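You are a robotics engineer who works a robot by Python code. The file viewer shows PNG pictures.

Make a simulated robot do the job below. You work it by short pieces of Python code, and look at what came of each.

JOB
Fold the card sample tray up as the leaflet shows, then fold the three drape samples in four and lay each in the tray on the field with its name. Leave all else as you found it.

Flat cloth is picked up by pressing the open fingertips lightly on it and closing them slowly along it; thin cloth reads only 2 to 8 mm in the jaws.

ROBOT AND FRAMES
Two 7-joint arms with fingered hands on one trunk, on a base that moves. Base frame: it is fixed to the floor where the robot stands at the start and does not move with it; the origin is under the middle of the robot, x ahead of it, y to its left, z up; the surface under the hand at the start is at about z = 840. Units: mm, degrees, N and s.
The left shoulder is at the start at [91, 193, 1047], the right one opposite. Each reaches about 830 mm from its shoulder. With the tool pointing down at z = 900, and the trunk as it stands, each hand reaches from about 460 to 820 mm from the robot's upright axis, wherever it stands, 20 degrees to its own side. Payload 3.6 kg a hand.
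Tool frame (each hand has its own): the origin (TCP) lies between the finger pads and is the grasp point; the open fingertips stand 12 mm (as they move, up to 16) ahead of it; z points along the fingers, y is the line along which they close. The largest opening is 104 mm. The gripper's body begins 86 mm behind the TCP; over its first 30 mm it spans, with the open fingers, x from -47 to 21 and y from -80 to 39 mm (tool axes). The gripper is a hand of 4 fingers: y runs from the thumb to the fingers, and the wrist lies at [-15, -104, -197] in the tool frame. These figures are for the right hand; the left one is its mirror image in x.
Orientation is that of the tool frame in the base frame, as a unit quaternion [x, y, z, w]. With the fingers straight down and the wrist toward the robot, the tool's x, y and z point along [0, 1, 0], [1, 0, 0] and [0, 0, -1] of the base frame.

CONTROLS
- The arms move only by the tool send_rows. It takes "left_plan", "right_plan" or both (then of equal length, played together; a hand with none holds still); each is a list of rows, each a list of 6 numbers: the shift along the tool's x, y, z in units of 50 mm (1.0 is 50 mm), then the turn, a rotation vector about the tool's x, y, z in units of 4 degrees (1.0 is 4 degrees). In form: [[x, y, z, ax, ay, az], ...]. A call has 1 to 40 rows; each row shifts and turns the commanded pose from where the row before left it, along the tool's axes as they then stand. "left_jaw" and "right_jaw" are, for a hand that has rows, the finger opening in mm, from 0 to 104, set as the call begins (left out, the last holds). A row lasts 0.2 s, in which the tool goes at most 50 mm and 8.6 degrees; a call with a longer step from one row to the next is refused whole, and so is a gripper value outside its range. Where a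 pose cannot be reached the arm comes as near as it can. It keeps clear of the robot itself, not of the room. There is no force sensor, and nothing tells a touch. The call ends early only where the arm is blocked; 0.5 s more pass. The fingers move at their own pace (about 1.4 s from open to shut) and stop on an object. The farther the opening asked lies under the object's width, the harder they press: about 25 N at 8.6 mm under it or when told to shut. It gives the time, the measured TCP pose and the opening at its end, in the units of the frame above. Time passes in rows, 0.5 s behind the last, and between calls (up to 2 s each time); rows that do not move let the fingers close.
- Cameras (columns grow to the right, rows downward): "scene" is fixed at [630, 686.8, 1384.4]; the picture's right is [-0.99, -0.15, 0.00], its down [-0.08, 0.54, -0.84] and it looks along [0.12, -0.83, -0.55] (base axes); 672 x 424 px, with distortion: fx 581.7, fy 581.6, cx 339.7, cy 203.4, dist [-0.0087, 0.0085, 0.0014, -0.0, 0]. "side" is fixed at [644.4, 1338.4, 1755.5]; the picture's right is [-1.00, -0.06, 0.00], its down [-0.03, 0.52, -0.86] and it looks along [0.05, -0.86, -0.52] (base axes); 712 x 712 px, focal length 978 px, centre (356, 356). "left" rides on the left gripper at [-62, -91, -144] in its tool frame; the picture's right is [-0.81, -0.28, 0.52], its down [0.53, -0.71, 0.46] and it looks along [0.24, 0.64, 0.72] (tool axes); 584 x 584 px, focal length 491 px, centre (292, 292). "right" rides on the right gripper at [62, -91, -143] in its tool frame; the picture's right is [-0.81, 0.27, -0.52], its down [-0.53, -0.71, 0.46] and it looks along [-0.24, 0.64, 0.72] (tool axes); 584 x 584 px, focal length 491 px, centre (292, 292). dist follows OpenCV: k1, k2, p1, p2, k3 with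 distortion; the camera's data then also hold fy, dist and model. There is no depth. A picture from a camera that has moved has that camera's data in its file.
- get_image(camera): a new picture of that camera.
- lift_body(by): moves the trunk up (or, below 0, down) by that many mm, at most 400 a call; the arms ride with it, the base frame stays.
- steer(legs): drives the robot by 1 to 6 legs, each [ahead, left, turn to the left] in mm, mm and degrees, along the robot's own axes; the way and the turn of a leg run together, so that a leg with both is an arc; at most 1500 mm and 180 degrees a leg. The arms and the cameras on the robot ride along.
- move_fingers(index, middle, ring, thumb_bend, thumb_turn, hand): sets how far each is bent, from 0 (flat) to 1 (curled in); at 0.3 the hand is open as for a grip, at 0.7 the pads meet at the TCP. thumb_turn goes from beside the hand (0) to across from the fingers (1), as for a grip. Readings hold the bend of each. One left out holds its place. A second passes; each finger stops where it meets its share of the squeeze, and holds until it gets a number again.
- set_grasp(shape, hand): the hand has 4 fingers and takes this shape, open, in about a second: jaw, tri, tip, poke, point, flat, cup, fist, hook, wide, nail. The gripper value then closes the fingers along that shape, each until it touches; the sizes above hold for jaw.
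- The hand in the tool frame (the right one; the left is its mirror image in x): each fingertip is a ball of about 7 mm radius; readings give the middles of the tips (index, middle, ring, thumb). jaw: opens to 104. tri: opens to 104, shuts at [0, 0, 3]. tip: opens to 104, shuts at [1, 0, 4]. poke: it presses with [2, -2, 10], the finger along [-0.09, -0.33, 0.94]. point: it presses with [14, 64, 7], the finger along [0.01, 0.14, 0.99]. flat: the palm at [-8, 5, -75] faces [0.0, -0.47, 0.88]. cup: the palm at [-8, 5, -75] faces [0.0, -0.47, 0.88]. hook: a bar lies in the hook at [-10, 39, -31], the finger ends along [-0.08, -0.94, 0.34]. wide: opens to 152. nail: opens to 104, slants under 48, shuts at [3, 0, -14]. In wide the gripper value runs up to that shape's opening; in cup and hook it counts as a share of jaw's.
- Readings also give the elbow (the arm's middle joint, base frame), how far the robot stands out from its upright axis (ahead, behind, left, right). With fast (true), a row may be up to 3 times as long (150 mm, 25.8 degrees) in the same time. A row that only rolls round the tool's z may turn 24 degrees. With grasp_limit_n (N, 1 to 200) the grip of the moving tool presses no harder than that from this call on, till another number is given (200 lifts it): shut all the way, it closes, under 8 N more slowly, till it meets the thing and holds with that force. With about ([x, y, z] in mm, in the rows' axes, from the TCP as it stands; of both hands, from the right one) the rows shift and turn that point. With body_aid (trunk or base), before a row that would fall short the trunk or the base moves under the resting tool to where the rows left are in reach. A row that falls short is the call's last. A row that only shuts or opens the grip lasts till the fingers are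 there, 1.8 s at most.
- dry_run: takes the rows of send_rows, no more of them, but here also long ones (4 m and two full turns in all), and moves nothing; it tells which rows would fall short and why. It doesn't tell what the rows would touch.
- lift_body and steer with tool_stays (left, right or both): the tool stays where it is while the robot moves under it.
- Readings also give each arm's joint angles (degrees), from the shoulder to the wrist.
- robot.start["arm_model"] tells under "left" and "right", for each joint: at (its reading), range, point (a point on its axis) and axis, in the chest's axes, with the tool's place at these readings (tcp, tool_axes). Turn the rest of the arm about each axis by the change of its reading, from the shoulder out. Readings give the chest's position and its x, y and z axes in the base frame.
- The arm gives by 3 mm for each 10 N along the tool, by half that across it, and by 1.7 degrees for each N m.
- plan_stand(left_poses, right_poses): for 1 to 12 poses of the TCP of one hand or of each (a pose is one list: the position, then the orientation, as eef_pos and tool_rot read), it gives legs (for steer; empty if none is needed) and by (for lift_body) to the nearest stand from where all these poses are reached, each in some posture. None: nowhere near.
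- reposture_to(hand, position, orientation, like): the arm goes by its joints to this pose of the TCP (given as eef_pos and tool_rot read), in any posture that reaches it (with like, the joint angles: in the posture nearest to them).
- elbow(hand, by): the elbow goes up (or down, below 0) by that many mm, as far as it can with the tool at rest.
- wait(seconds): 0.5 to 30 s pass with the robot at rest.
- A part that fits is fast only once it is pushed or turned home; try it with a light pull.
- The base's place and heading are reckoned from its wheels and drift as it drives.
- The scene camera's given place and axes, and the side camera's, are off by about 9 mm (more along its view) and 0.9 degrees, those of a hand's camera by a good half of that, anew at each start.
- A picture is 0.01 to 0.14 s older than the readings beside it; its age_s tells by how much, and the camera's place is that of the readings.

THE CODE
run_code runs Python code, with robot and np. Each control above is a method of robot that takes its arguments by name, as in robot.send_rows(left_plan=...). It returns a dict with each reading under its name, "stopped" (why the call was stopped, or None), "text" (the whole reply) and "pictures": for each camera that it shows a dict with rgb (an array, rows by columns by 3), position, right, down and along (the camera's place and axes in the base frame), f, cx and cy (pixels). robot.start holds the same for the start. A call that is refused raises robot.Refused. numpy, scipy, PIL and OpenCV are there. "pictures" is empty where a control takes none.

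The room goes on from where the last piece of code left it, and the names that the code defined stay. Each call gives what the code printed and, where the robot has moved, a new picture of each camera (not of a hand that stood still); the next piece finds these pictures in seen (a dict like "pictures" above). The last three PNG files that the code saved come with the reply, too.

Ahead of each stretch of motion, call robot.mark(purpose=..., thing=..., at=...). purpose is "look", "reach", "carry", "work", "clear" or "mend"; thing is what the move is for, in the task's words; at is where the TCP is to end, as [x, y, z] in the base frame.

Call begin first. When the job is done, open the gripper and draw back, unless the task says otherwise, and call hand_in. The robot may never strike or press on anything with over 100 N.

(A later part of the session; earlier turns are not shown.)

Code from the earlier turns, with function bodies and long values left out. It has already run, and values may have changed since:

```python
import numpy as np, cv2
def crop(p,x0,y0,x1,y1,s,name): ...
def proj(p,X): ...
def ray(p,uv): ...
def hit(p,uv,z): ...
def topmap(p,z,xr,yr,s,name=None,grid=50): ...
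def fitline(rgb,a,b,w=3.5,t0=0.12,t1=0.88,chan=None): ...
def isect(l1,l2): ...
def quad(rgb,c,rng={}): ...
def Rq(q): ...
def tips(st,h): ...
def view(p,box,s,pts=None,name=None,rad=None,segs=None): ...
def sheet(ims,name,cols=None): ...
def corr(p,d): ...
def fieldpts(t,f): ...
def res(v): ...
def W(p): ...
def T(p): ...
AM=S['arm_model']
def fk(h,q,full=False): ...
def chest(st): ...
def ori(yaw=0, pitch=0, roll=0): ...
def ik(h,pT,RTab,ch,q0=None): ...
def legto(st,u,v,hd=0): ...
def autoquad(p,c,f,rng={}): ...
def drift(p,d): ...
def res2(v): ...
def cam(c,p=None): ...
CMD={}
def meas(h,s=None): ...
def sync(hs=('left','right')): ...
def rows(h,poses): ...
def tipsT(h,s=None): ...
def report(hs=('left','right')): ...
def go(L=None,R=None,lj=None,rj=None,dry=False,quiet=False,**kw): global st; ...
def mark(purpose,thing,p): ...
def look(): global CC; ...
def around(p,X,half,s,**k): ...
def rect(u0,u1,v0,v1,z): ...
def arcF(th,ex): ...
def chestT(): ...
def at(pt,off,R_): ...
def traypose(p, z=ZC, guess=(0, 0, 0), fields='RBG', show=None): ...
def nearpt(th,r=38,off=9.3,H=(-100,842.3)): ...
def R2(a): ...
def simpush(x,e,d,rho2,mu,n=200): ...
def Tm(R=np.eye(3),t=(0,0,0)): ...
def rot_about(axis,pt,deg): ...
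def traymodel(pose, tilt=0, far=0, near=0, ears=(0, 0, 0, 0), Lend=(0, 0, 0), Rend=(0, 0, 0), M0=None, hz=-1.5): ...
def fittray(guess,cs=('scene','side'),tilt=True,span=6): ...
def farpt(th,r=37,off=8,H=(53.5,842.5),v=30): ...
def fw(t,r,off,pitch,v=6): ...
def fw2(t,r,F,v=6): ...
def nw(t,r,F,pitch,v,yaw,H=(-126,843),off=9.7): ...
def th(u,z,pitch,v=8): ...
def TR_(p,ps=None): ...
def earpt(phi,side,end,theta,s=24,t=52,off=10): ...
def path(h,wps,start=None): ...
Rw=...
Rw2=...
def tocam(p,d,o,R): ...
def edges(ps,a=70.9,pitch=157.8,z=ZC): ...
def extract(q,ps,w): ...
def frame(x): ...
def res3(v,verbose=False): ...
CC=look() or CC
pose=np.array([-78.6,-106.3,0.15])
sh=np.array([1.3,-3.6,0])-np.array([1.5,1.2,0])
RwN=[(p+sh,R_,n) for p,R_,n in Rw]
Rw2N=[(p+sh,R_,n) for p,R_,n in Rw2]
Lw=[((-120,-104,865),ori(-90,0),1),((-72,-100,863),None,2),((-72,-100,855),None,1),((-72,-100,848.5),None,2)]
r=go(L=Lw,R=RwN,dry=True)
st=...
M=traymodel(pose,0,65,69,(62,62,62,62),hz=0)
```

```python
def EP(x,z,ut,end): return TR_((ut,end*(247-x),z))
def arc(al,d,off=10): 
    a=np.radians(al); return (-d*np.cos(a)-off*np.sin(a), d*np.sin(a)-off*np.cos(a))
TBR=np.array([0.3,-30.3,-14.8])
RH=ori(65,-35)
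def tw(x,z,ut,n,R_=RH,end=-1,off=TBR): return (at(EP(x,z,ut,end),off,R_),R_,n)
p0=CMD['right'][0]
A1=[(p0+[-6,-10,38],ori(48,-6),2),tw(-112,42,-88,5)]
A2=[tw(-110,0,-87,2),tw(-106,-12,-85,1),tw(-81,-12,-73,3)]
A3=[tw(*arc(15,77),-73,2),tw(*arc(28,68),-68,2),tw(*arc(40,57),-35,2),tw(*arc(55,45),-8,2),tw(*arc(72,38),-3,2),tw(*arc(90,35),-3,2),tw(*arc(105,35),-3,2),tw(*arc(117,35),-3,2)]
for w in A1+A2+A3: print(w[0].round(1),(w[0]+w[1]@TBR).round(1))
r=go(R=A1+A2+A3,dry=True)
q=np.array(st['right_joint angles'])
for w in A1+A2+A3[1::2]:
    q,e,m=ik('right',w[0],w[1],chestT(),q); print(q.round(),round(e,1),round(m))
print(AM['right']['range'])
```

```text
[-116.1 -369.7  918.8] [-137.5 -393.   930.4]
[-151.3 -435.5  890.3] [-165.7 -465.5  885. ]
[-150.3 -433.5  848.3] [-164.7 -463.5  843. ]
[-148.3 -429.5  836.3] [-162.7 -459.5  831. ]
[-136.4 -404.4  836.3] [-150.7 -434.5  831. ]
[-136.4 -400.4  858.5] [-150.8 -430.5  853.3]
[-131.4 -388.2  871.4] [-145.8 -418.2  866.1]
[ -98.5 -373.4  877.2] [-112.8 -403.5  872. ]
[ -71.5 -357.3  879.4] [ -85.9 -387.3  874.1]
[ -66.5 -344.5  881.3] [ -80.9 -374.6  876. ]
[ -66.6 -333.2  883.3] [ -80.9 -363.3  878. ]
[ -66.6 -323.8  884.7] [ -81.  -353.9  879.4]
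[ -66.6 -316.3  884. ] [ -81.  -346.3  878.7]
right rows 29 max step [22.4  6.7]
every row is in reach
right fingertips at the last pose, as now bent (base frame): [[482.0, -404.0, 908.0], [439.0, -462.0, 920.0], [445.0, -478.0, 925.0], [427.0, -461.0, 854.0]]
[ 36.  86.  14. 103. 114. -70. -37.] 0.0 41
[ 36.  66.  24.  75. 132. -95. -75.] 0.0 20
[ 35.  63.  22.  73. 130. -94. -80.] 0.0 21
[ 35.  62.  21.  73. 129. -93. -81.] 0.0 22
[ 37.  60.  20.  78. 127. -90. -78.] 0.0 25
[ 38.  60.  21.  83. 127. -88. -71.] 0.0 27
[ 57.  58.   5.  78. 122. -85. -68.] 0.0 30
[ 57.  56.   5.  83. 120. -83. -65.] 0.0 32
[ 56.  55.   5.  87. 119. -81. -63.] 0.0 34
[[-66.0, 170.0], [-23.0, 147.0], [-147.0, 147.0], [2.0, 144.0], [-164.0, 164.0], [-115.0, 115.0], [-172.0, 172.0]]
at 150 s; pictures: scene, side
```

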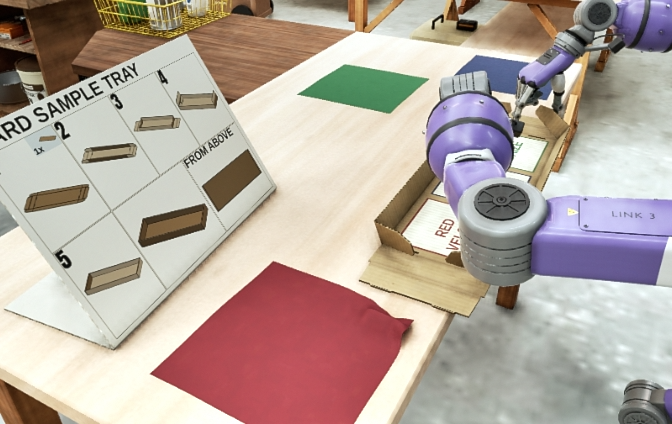

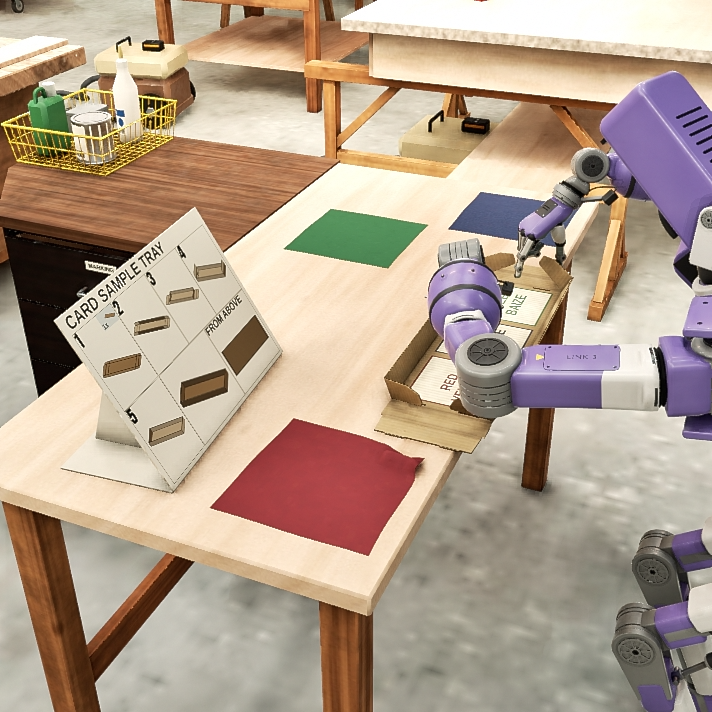

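```python
mark('reach','card sample tray: right end flap',A2[-1][0])
go(R=A1,rj=46)
st=robot.move_fingers(index=0.03,middle=0.03,ring=0.03,hand='right')
report(['right']); print(st['right_bend'])
look()
M=traymodel(pose,0,65,69,(62,62,62,62),hz=0)
sheet([view(CC['scene'],(340,30,640,300),3),view(CC['side'],(360,140,640,400),3),view(CC['right'],(0,0,584,584),1.4,pts=tipsT('right'),rad=7,segs=[M[k] for k in ('G','R_out','R_top','R_in')])],'e.png',2)
```

```text
t 153.2 stopped None
right pos [-151.4 -433.7  891.5] err [-0.1  1.8  1.2] rot err [ 0.1 -0.5  0. ] open 44.9 q [-11.2, 85.3, 40.8, 75.0, 161.4, -81.8, -94.7]
   tips [[-146.0, -417.9, 920.1], [-156.3, -464.7, 928.0], [-144.9, -478.1, 932.5], [-166.0, -462.7, 886.0]] tool [[1.5, 30.1, -13.8], [-8.9, -3.6, -47.2], [-25.0, -7.1, -55.0], [1.0, -29.7, -14.3]]
>> right joints allow a turn about the tool's z of: [250.0, 0.0]
t 154.9 stopped None
right pos [-151.4 -433.4  891.4] err [-0.1  2.   1.1] rot err [-0.2 -0.2  0.1] open 71.7 q [-11.1, 85.3, 40.9, 75.1, 161.0, -81.8, -94.4]
   tips [[-142.8, -393.4, 930.9], [-143.4, -440.9, 914.6], [-133.5, -457.8, 916.9], [-166.0, -462.5, 886.1]] tool [[8.9, 55.4, -9.5], [-10.5, 10.5, -20.9], [-26.6, 2.6, -29.1], [1.0, -29.7, -14.3]]
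[0.36, 0.76, 0.79, 0.4, 1.0]
at 158 s; pictures: scene, right, side, e.png
```

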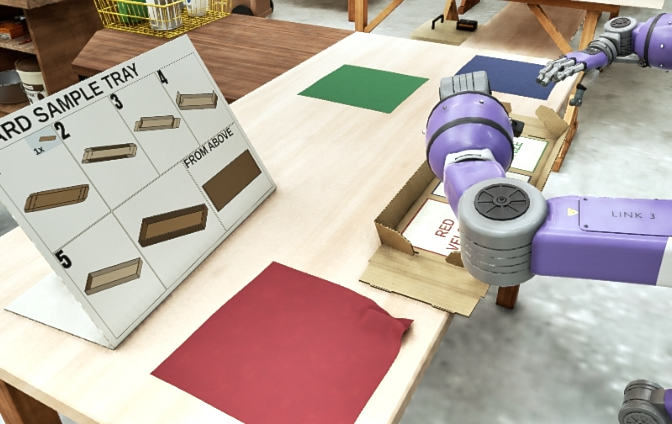

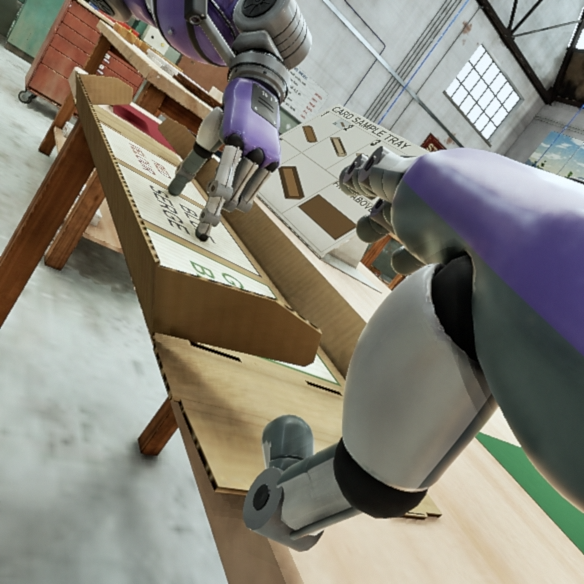

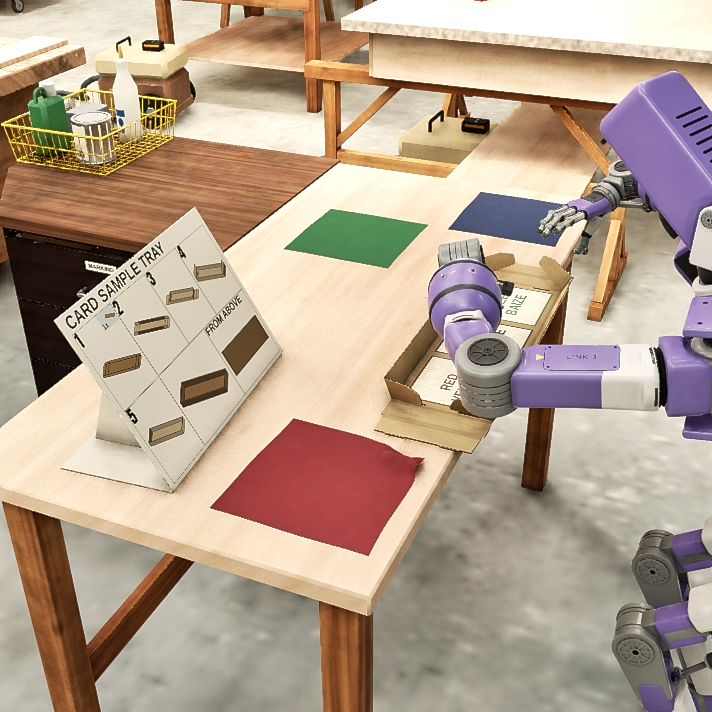

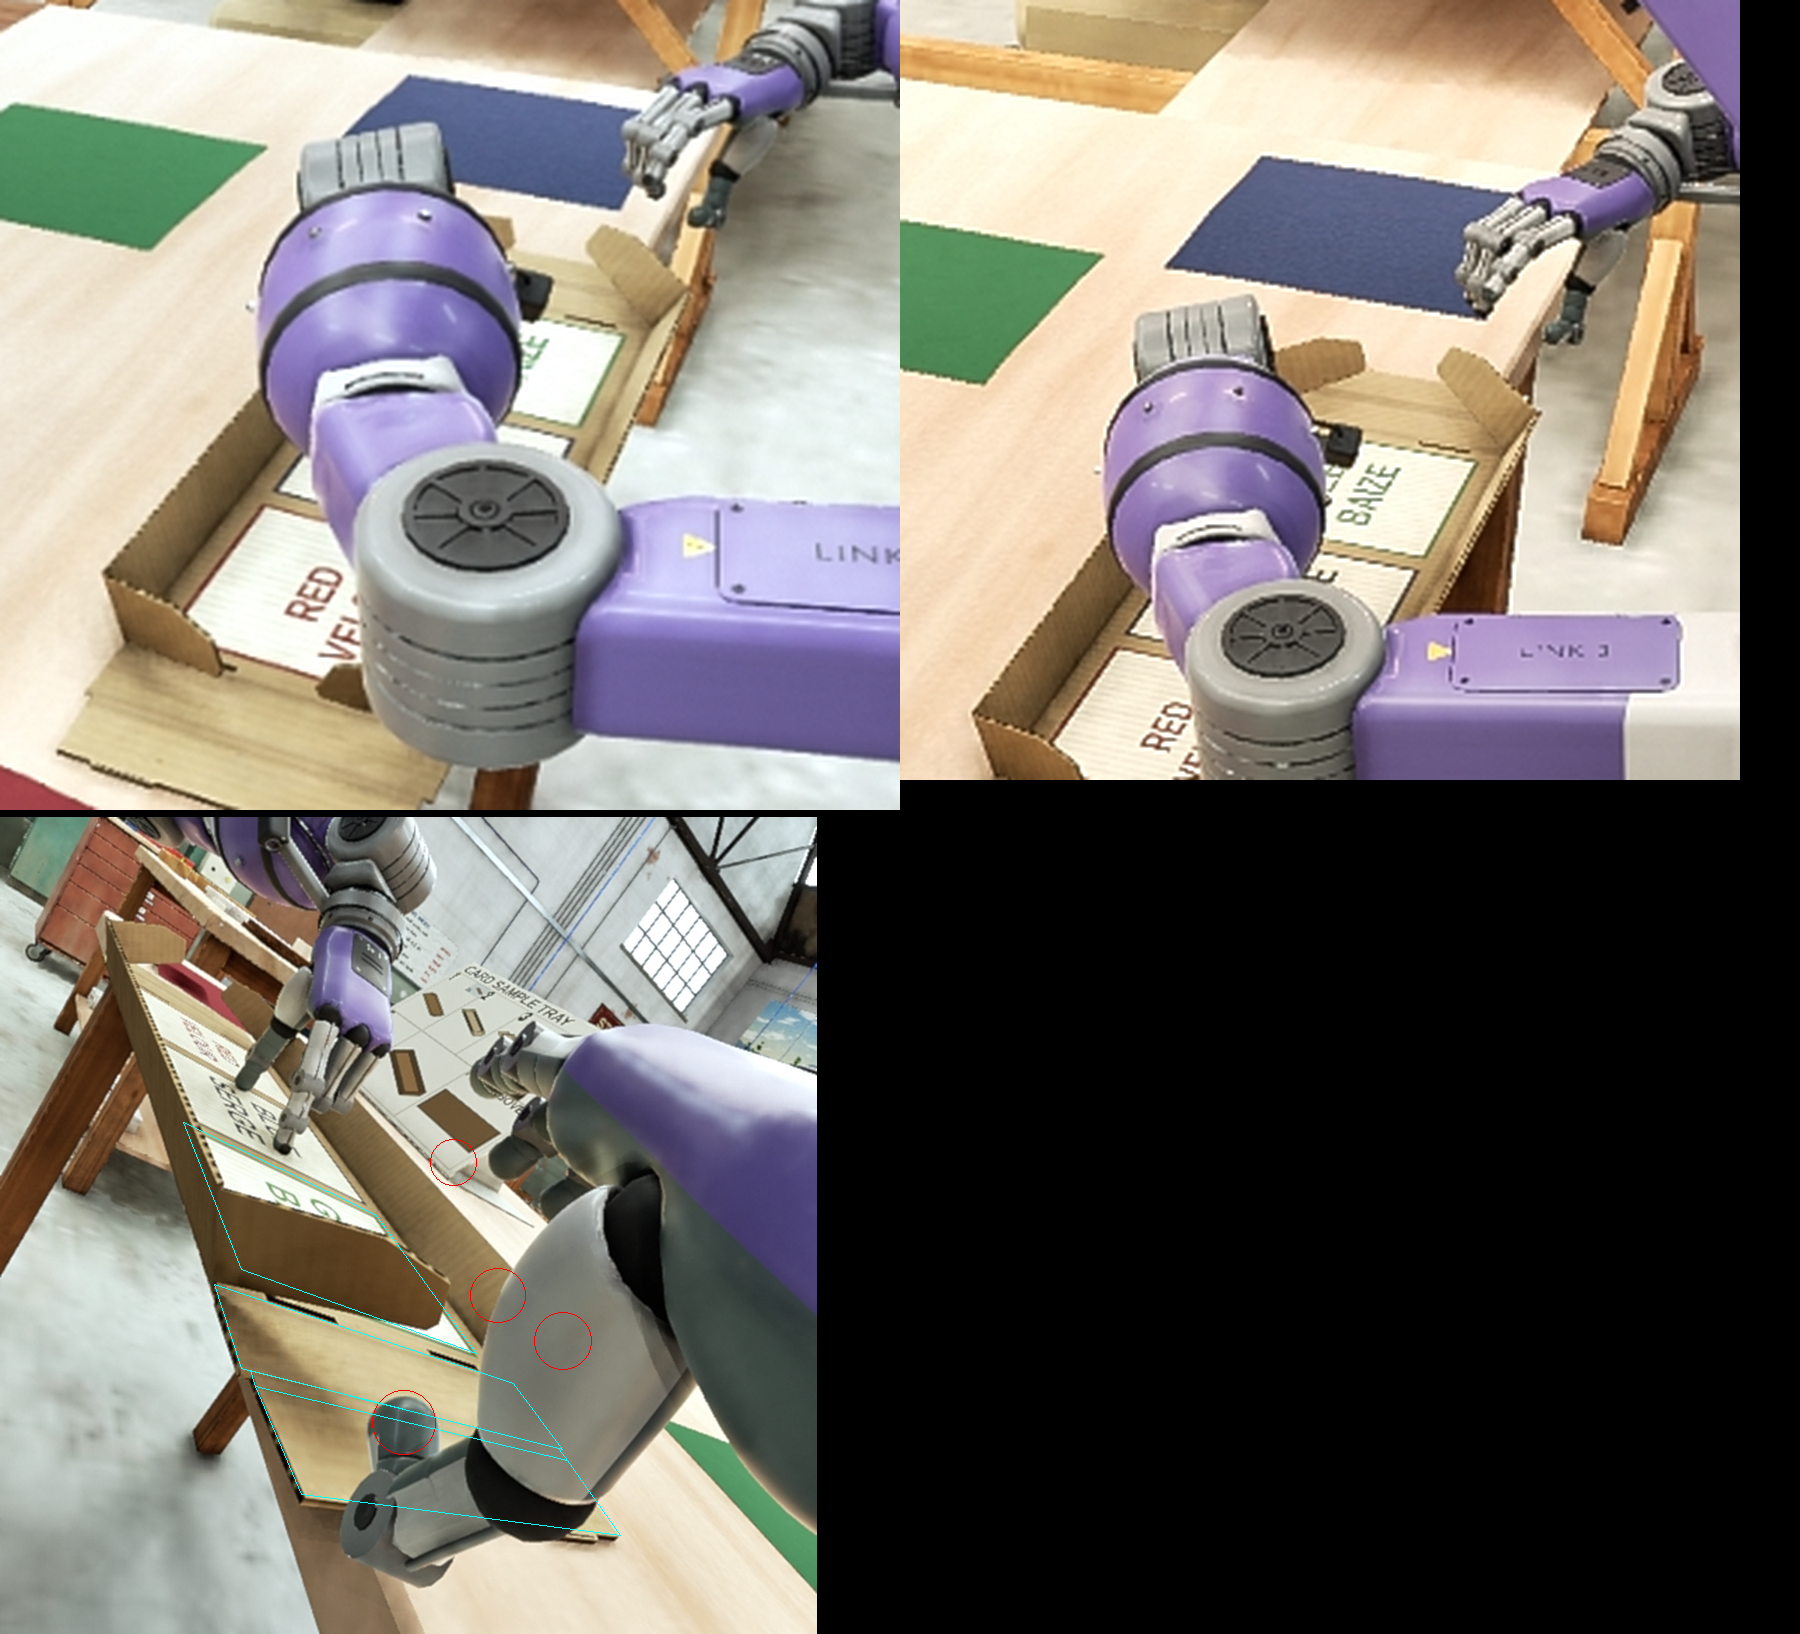

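```python
r=go(R=A2+A3,dry=True)
print([k for k in r.keys()])
rr=robot.get_image(camera='right'); print(rr['text'])
look()
M=traymodel(pose,0,65,69,(62,62,62,62),hz=0)
tgt=[EP(-81,-12,-73,-1),EP(-106,-12,-85,-1)]
edge=[np.array([[-137,-520,840],[-137,-300,840]]),np.array([[-133,-520,840],[-133,-300,840]])]
sheet([view(CC['scene'],(440,20,640,200),4),view(CC['side'],(480,160,640,320),5),view(CC['right'],(0,0,584,584),1.4,pts=tgt,rad=7,segs=edge)],'e.png',2)
```

```text
right rows 22 max step [21.6  0. ]
every row is in reach
right fingertips at the last pose, as now bent (base frame): [[491.0, -381.0, 955.0], [513.0, -388.0, 956.0], [522.0, -410.0, 956.0], [430.0, -457.0, 879.0]]
['stopped', 'text', 'every row is in reach', 'right fingertips at the last pose, as now bent (base frame)', 'pictures']
taken
at 164 s; pictures: scene, side, e.png
```

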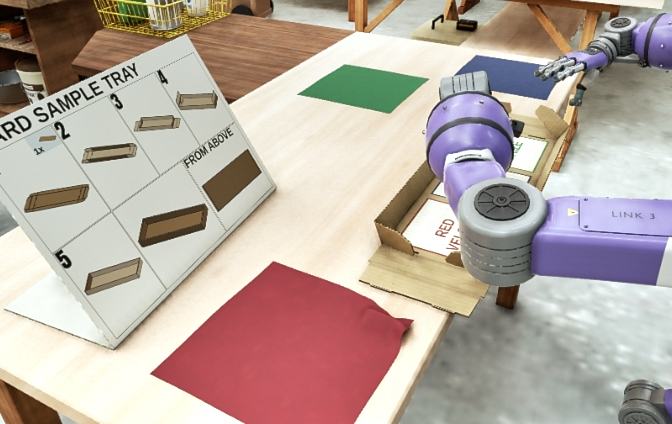

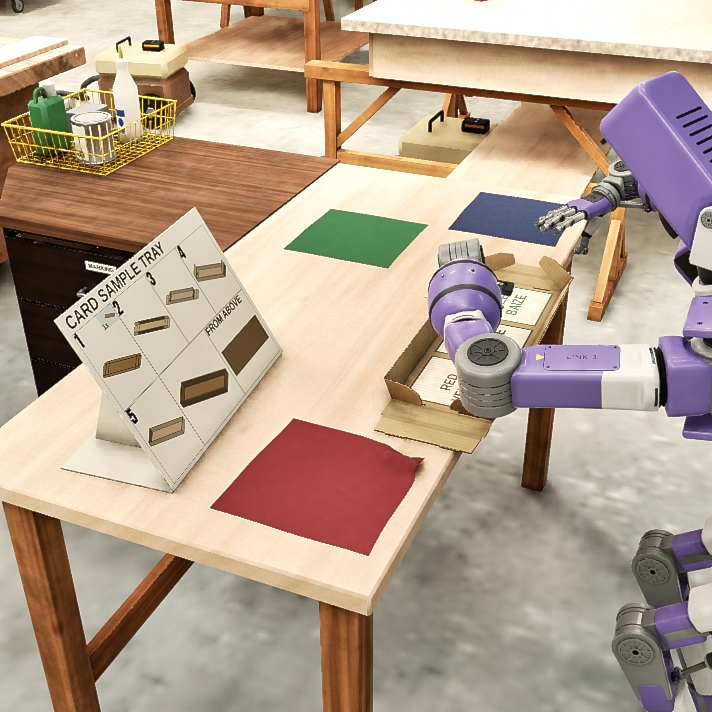

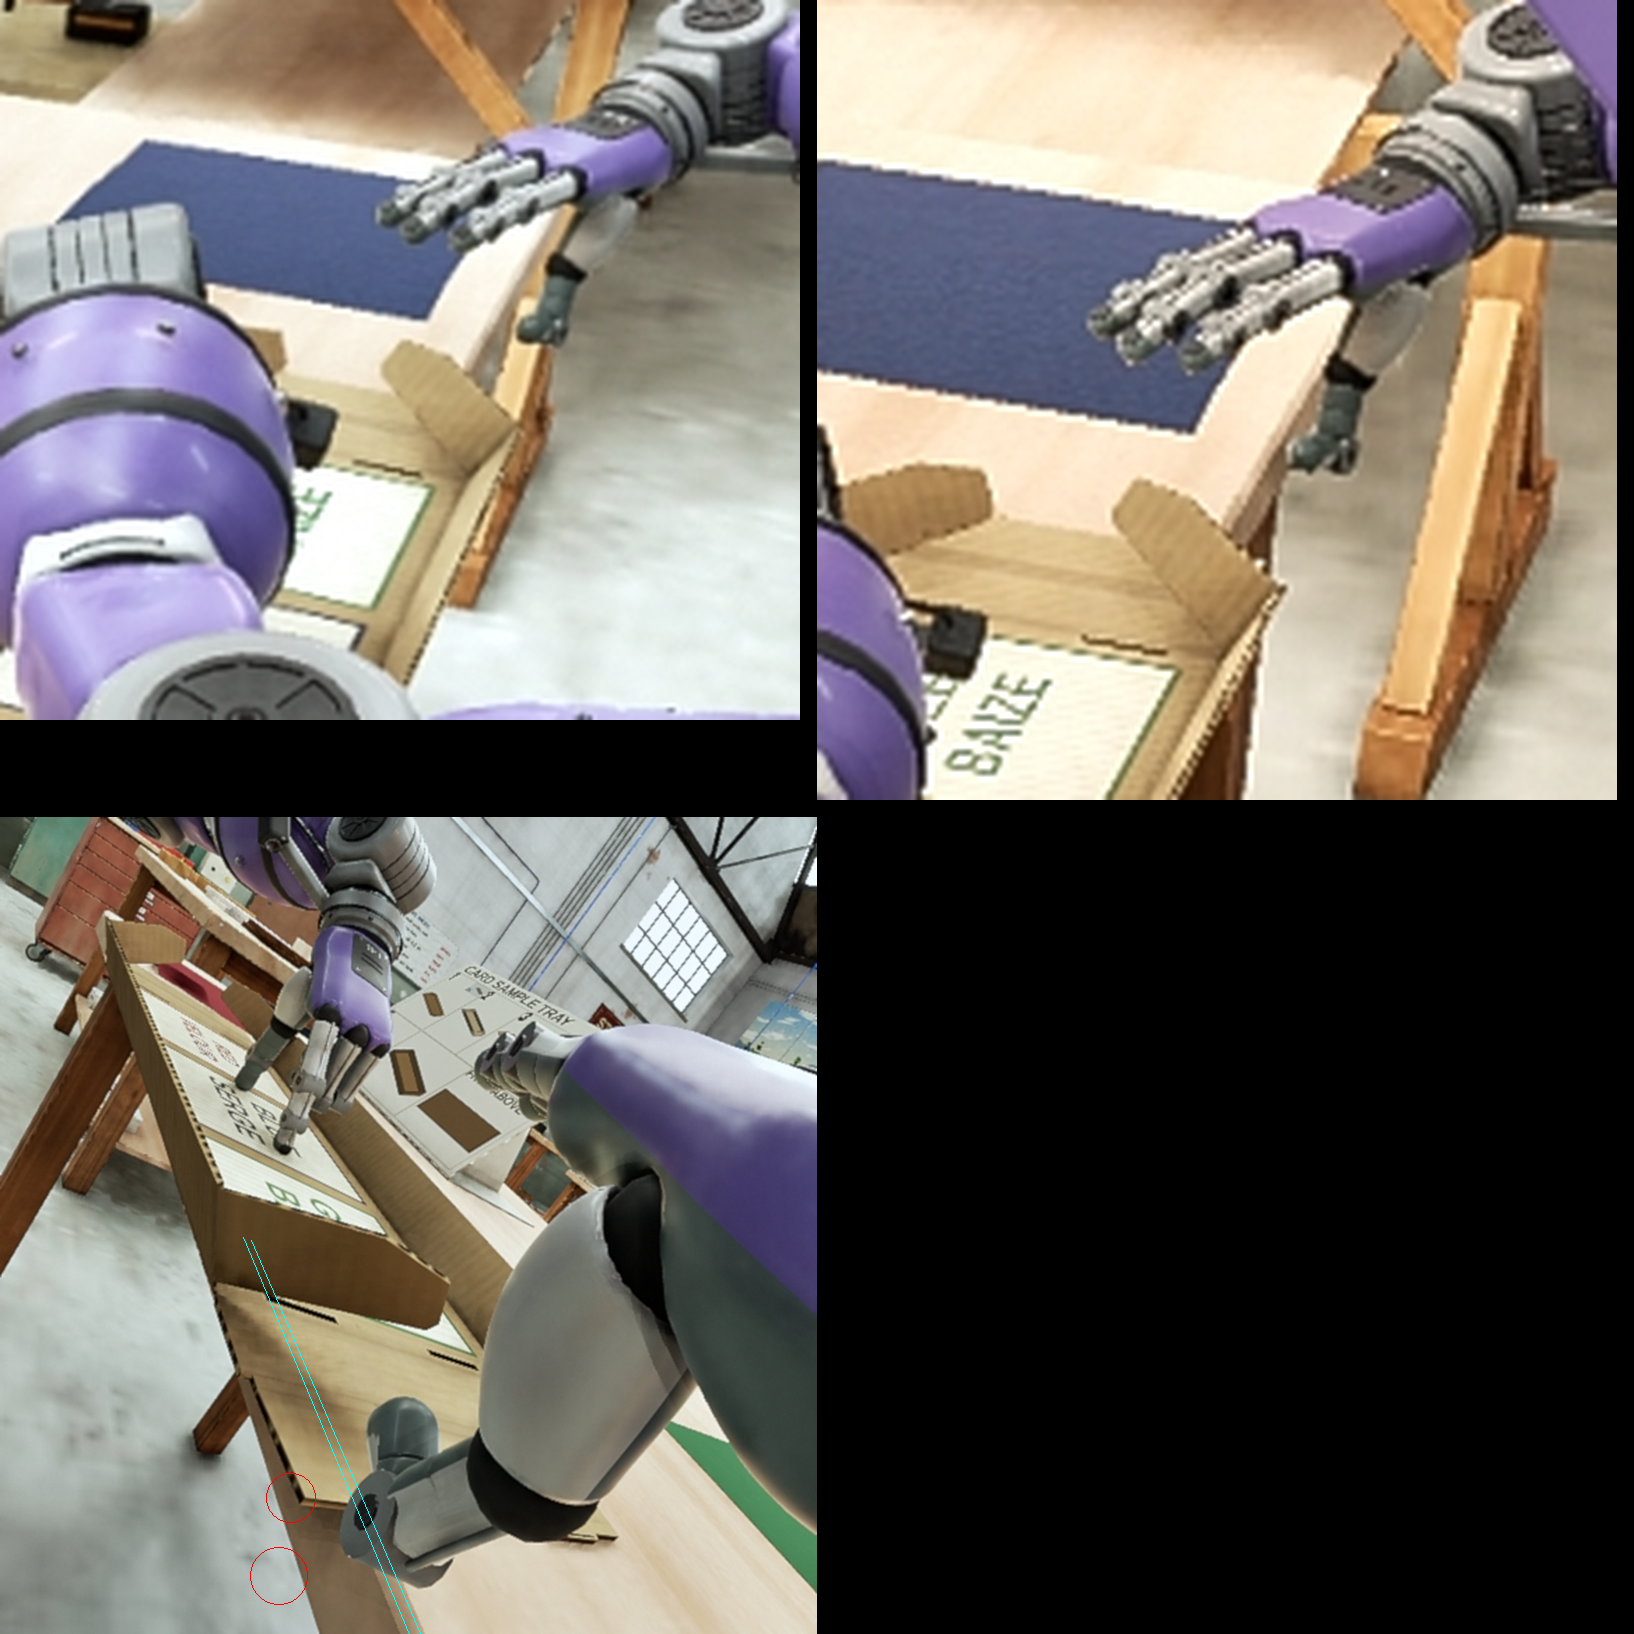

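```python
A2=[tw(-111,0,-87,2),tw(-106,-14.5,-85,1),tw(-82,-14.5,-73,3)]
Lw=[((-72,-100,846.5),None,3)]
go(L=Lw,R=A2,quiet=True)
mark('work','card sample tray: raise the right end wall',A3[-1][0])
go(R=A3[:2])
report(['left'])
look()
sheet([view(CC['scene'],(440,20,640,200),4),view(CC['side'],(480,160,640,320),5),view(CC['right'],(0,0,584,584),1.4,pts=tipsT('right'),rad=7),view(CC['left'],(0,0,584,584),1.4)],'e.png',2)
```

```text
t 169.4 stopped None
right pos [-132.5 -388.7  871.4] err [-1.  -0.5  0. ] rot err [-0.1 -0.5  0.1] open 110.4 q [23.5, 76.7, 14.0, 83.2, 148.3, -76.0, -85.5]
   tips [[-116.0, -325.9, 941.9], [-92.0, -325.0, 943.0], [-76.5, -341.7, 943.5], [-148.3, -418.3, 865.0]] tool [[11.0, 92.9, -21.0], [-10.4, 102.3, -15.5], [-31.5, 95.5, -20.7], [1.9, -31.1, -14.1]]
>> right joints allow a turn about the tool's z of: [230.0, -100.0]
t 169.4 stopped None
left pos [ -73.1 -102.9  851.2] err [-1.1 -2.9  4.7] rot err [-0.9 -0.3  0.1] open 85.8 q [116.3, 17.6, -77.4, 88.0, 94.7, -64.1, -23.1]
   tips [[-73.5, -152.6, 846.3], [-64.7, -97.7, 898.5], [-48.5, -95.4, 907.5], [-76.8, -48.4, 848.8]] tool [[-0.5, 49.6, 5.7], [8.6, -4.5, -47.3], [24.8, -6.6, -56.3], [-3.7, -54.5, 1.5]]
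>> right joints allow a turn about the tool's z of: [230.0, -100.0]
at 173 s; pictures: scene, right, side, e.png
```

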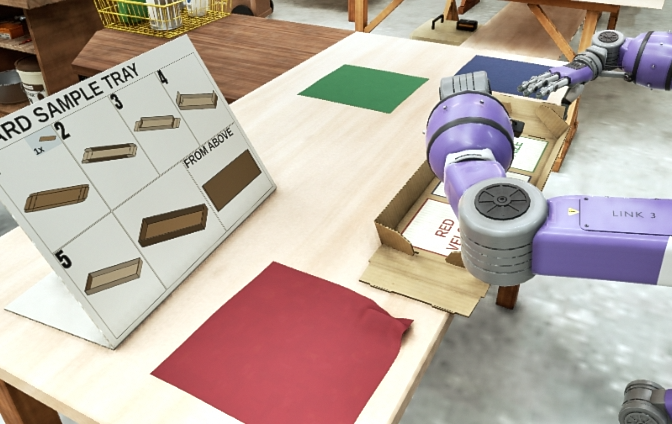

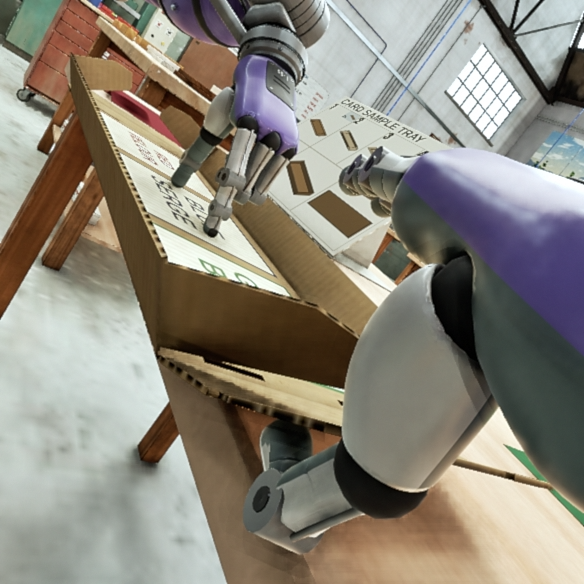

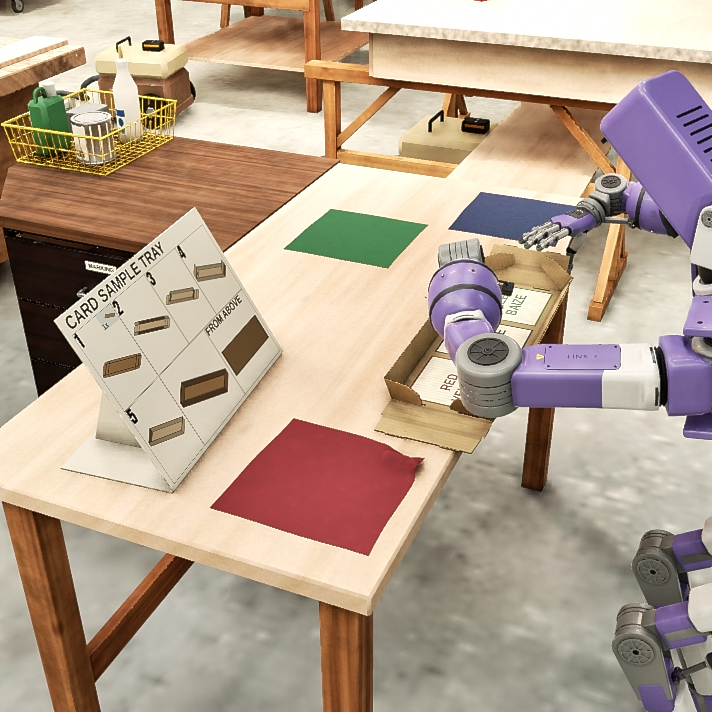

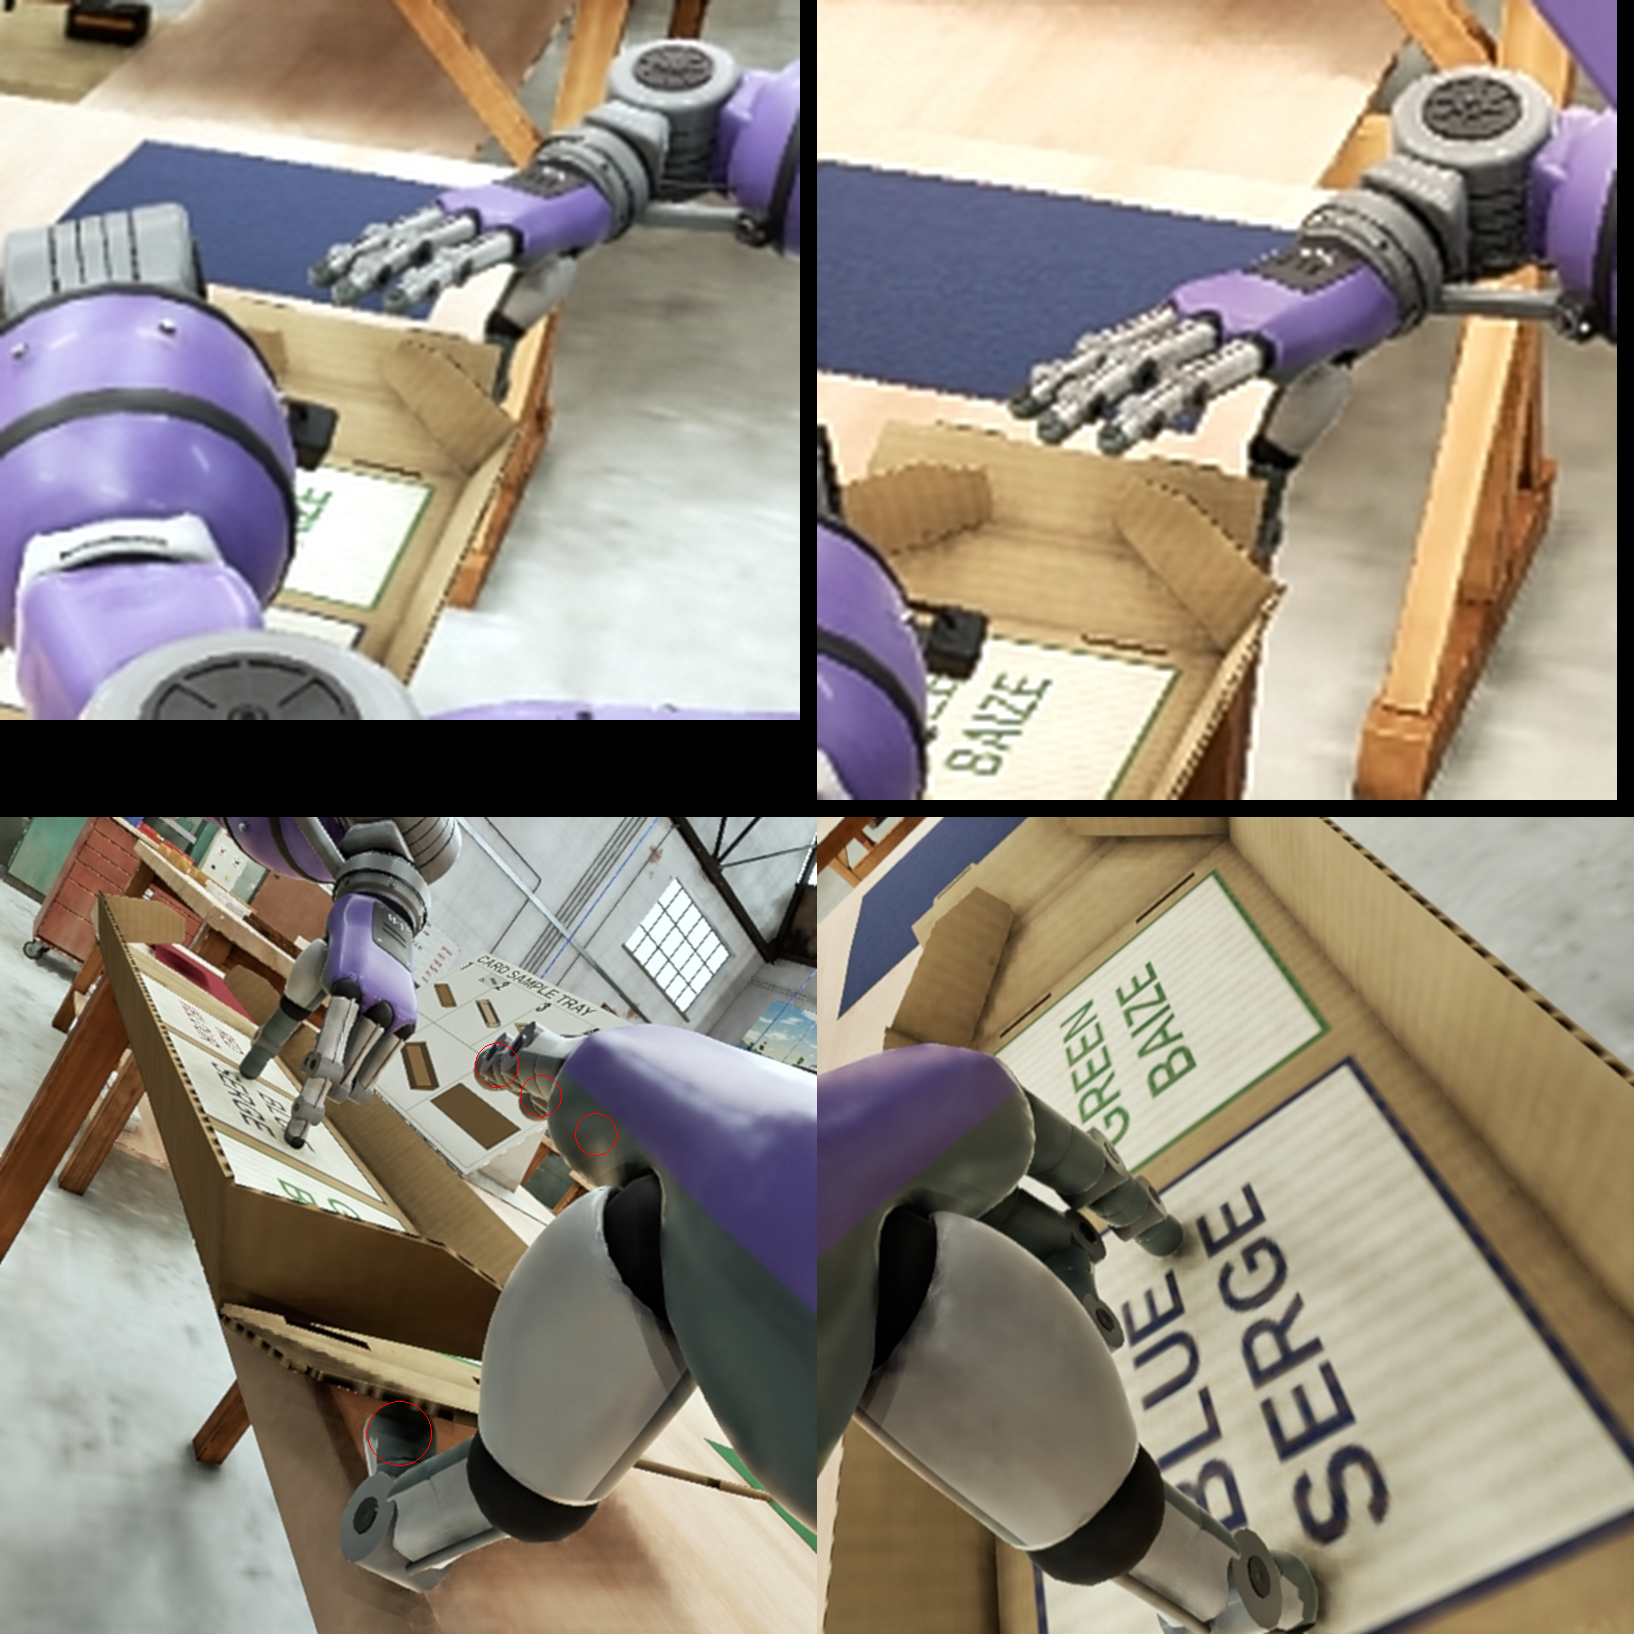

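```python
go(R=A3[2:])
report(['left'])
look()
print(fittray(pose,cs=['scene','side','left'],tilt=False,span=6))
sheet([view(CC['scene'],(440,20,640,200),4),view(CC['side'],(460,180,620,340),5),view(CC['right'],(0,0,584,584),1.4,pts=tipsT('right'),rad=7),view(CC['left'],(0,0,584,584),1.4)],'e.png',2)
```

```text
t 177.5 stopped None
right pos [ -66.7 -318.6  885.4] err [-0.1 -2.4  1.4] rot err [-0.5 -0.5  0.1] open 111.3 q [57.3, 67.0, -9.1, 86.2, 133.1, -71.1, -70.5]
   tips [[-50.3, -255.2, 955.4], [-26.4, -254.4, 956.5], [-10.8, -271.0, 957.1], [-80.2, -350.4, 878.8]] tool [[11.0, 92.9, -21.0], [-10.4, 102.3, -15.5], [-31.5, 95.5, -20.7], [-1.0, -32.1, -14.2]]
>> right joints allow a turn about the tool's z of: [40.0, -120.0]
t 177.5 stopped None
left pos [ -72.3 -102.2  853.3] err [-0.3 -2.2  6.8] rot err [-1.4 -0.2  0.1] open 90.4 q [116.4, 18.1, -77.0, 88.4, 94.9, -64.0, -23.1]
   tips [[-72.0, -146.9, 849.3], [-63.9, -96.6, 900.5], [-47.7, -94.2, 909.5], [-72.1, -43.5, 850.0]] tool [[0.2, 44.6, 5.1], [8.6, -4.5, -47.3], [24.8, -6.6, -56.3], [0.2, -58.7, 1.9]]
>> right joints allow a turn about the tool's z of: [40.0, -120.0]
(array([-77.65, -96.55,   0.32]), np.float64(-10.8))
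at 181 s; pictures: scene, right, side, e.png
```

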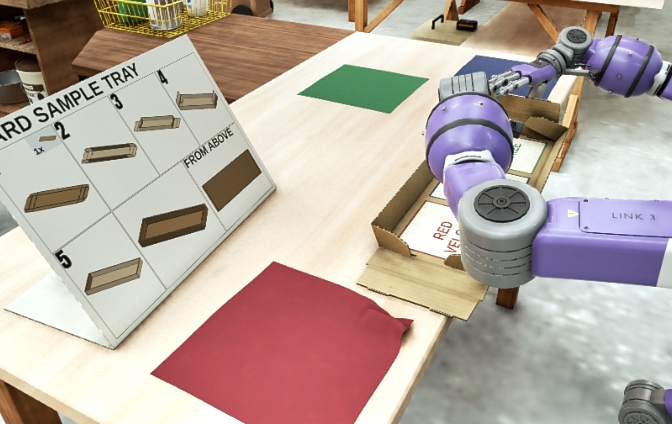

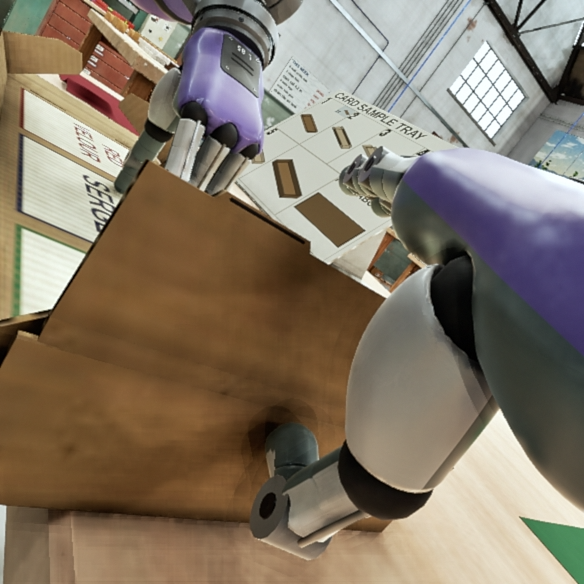

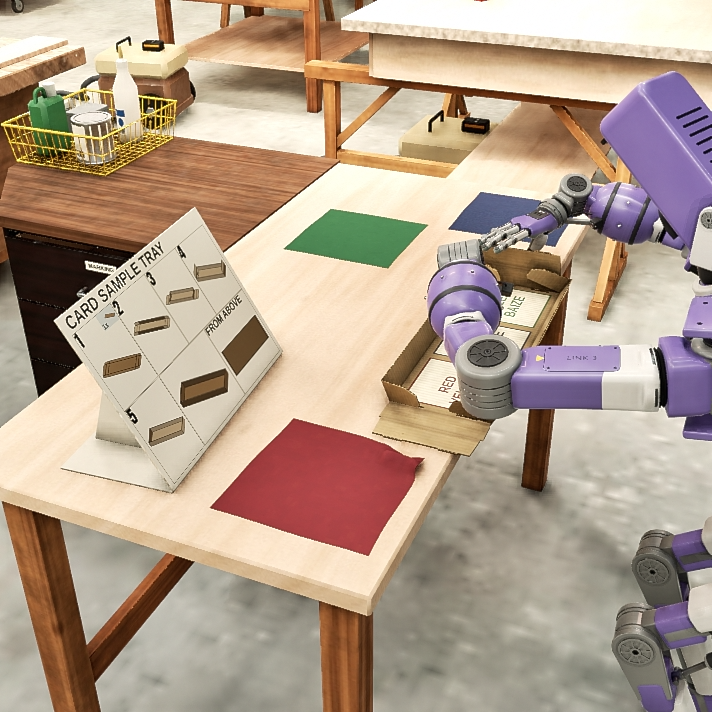

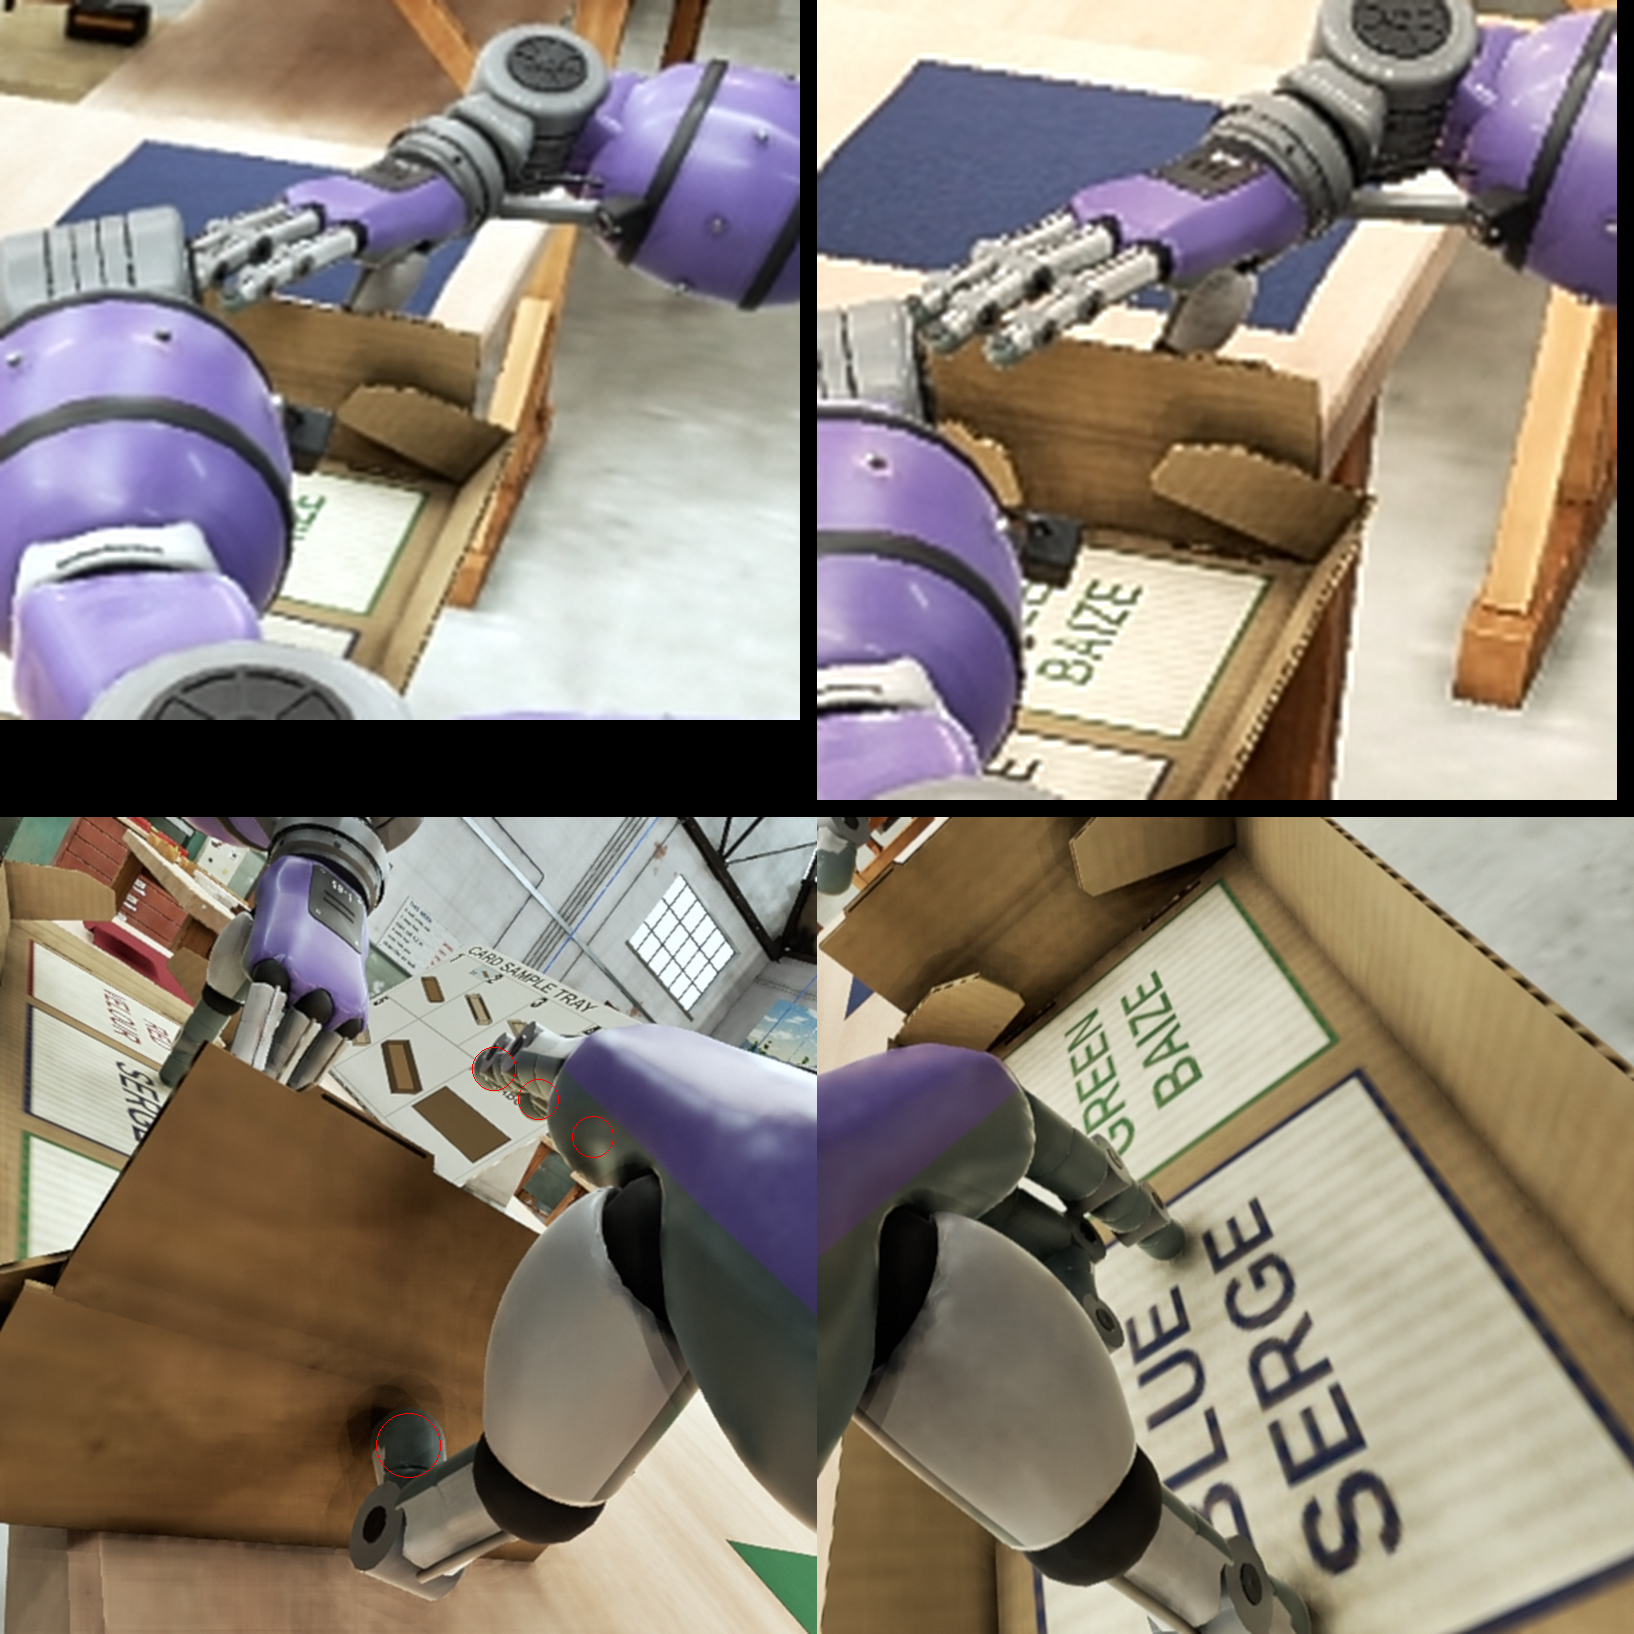

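```python
print(fittray((-77.6,-96.5,0.3),cs=['scene','side'],tilt=False,span=4),fittray((-77.6,-96.5,0.3),cs=['left'],tilt=False,span=4),fittray((-77.6,-96.5,0.3),cs=['right'],tilt=False,span=4))
pose=np.array([-77.7,-97.0,0.3])
ims=[]
for c,box,s in (('scene',(460,70,600,170),6),('side',(470,220,590,320),7),('right',(0,100,400,560),1.6),('left',(0,0,400,260),2)):
    segs=[]
    for a in (90,100,110):
        M=traymodel(pose,0,65,69,(62,62,62,62),Rend=(a,3,3),hz=0); segs+=[M[k] for k in ('R_out','R_in')]
    ims.append(view(CC[c],box,s,segs=segs))
sheet(ims,'e.png',2)
```

```text
(array([-77.97, -98.  ,   0.21]), np.float64(-14.3)) (array([-76.68, -95.5 ,   0.25]), np.float64(-8.7)) (array([-76.59, -99.29,   0.41]), np.float64(-12.8))
at 181 s; pictures: e.png
```

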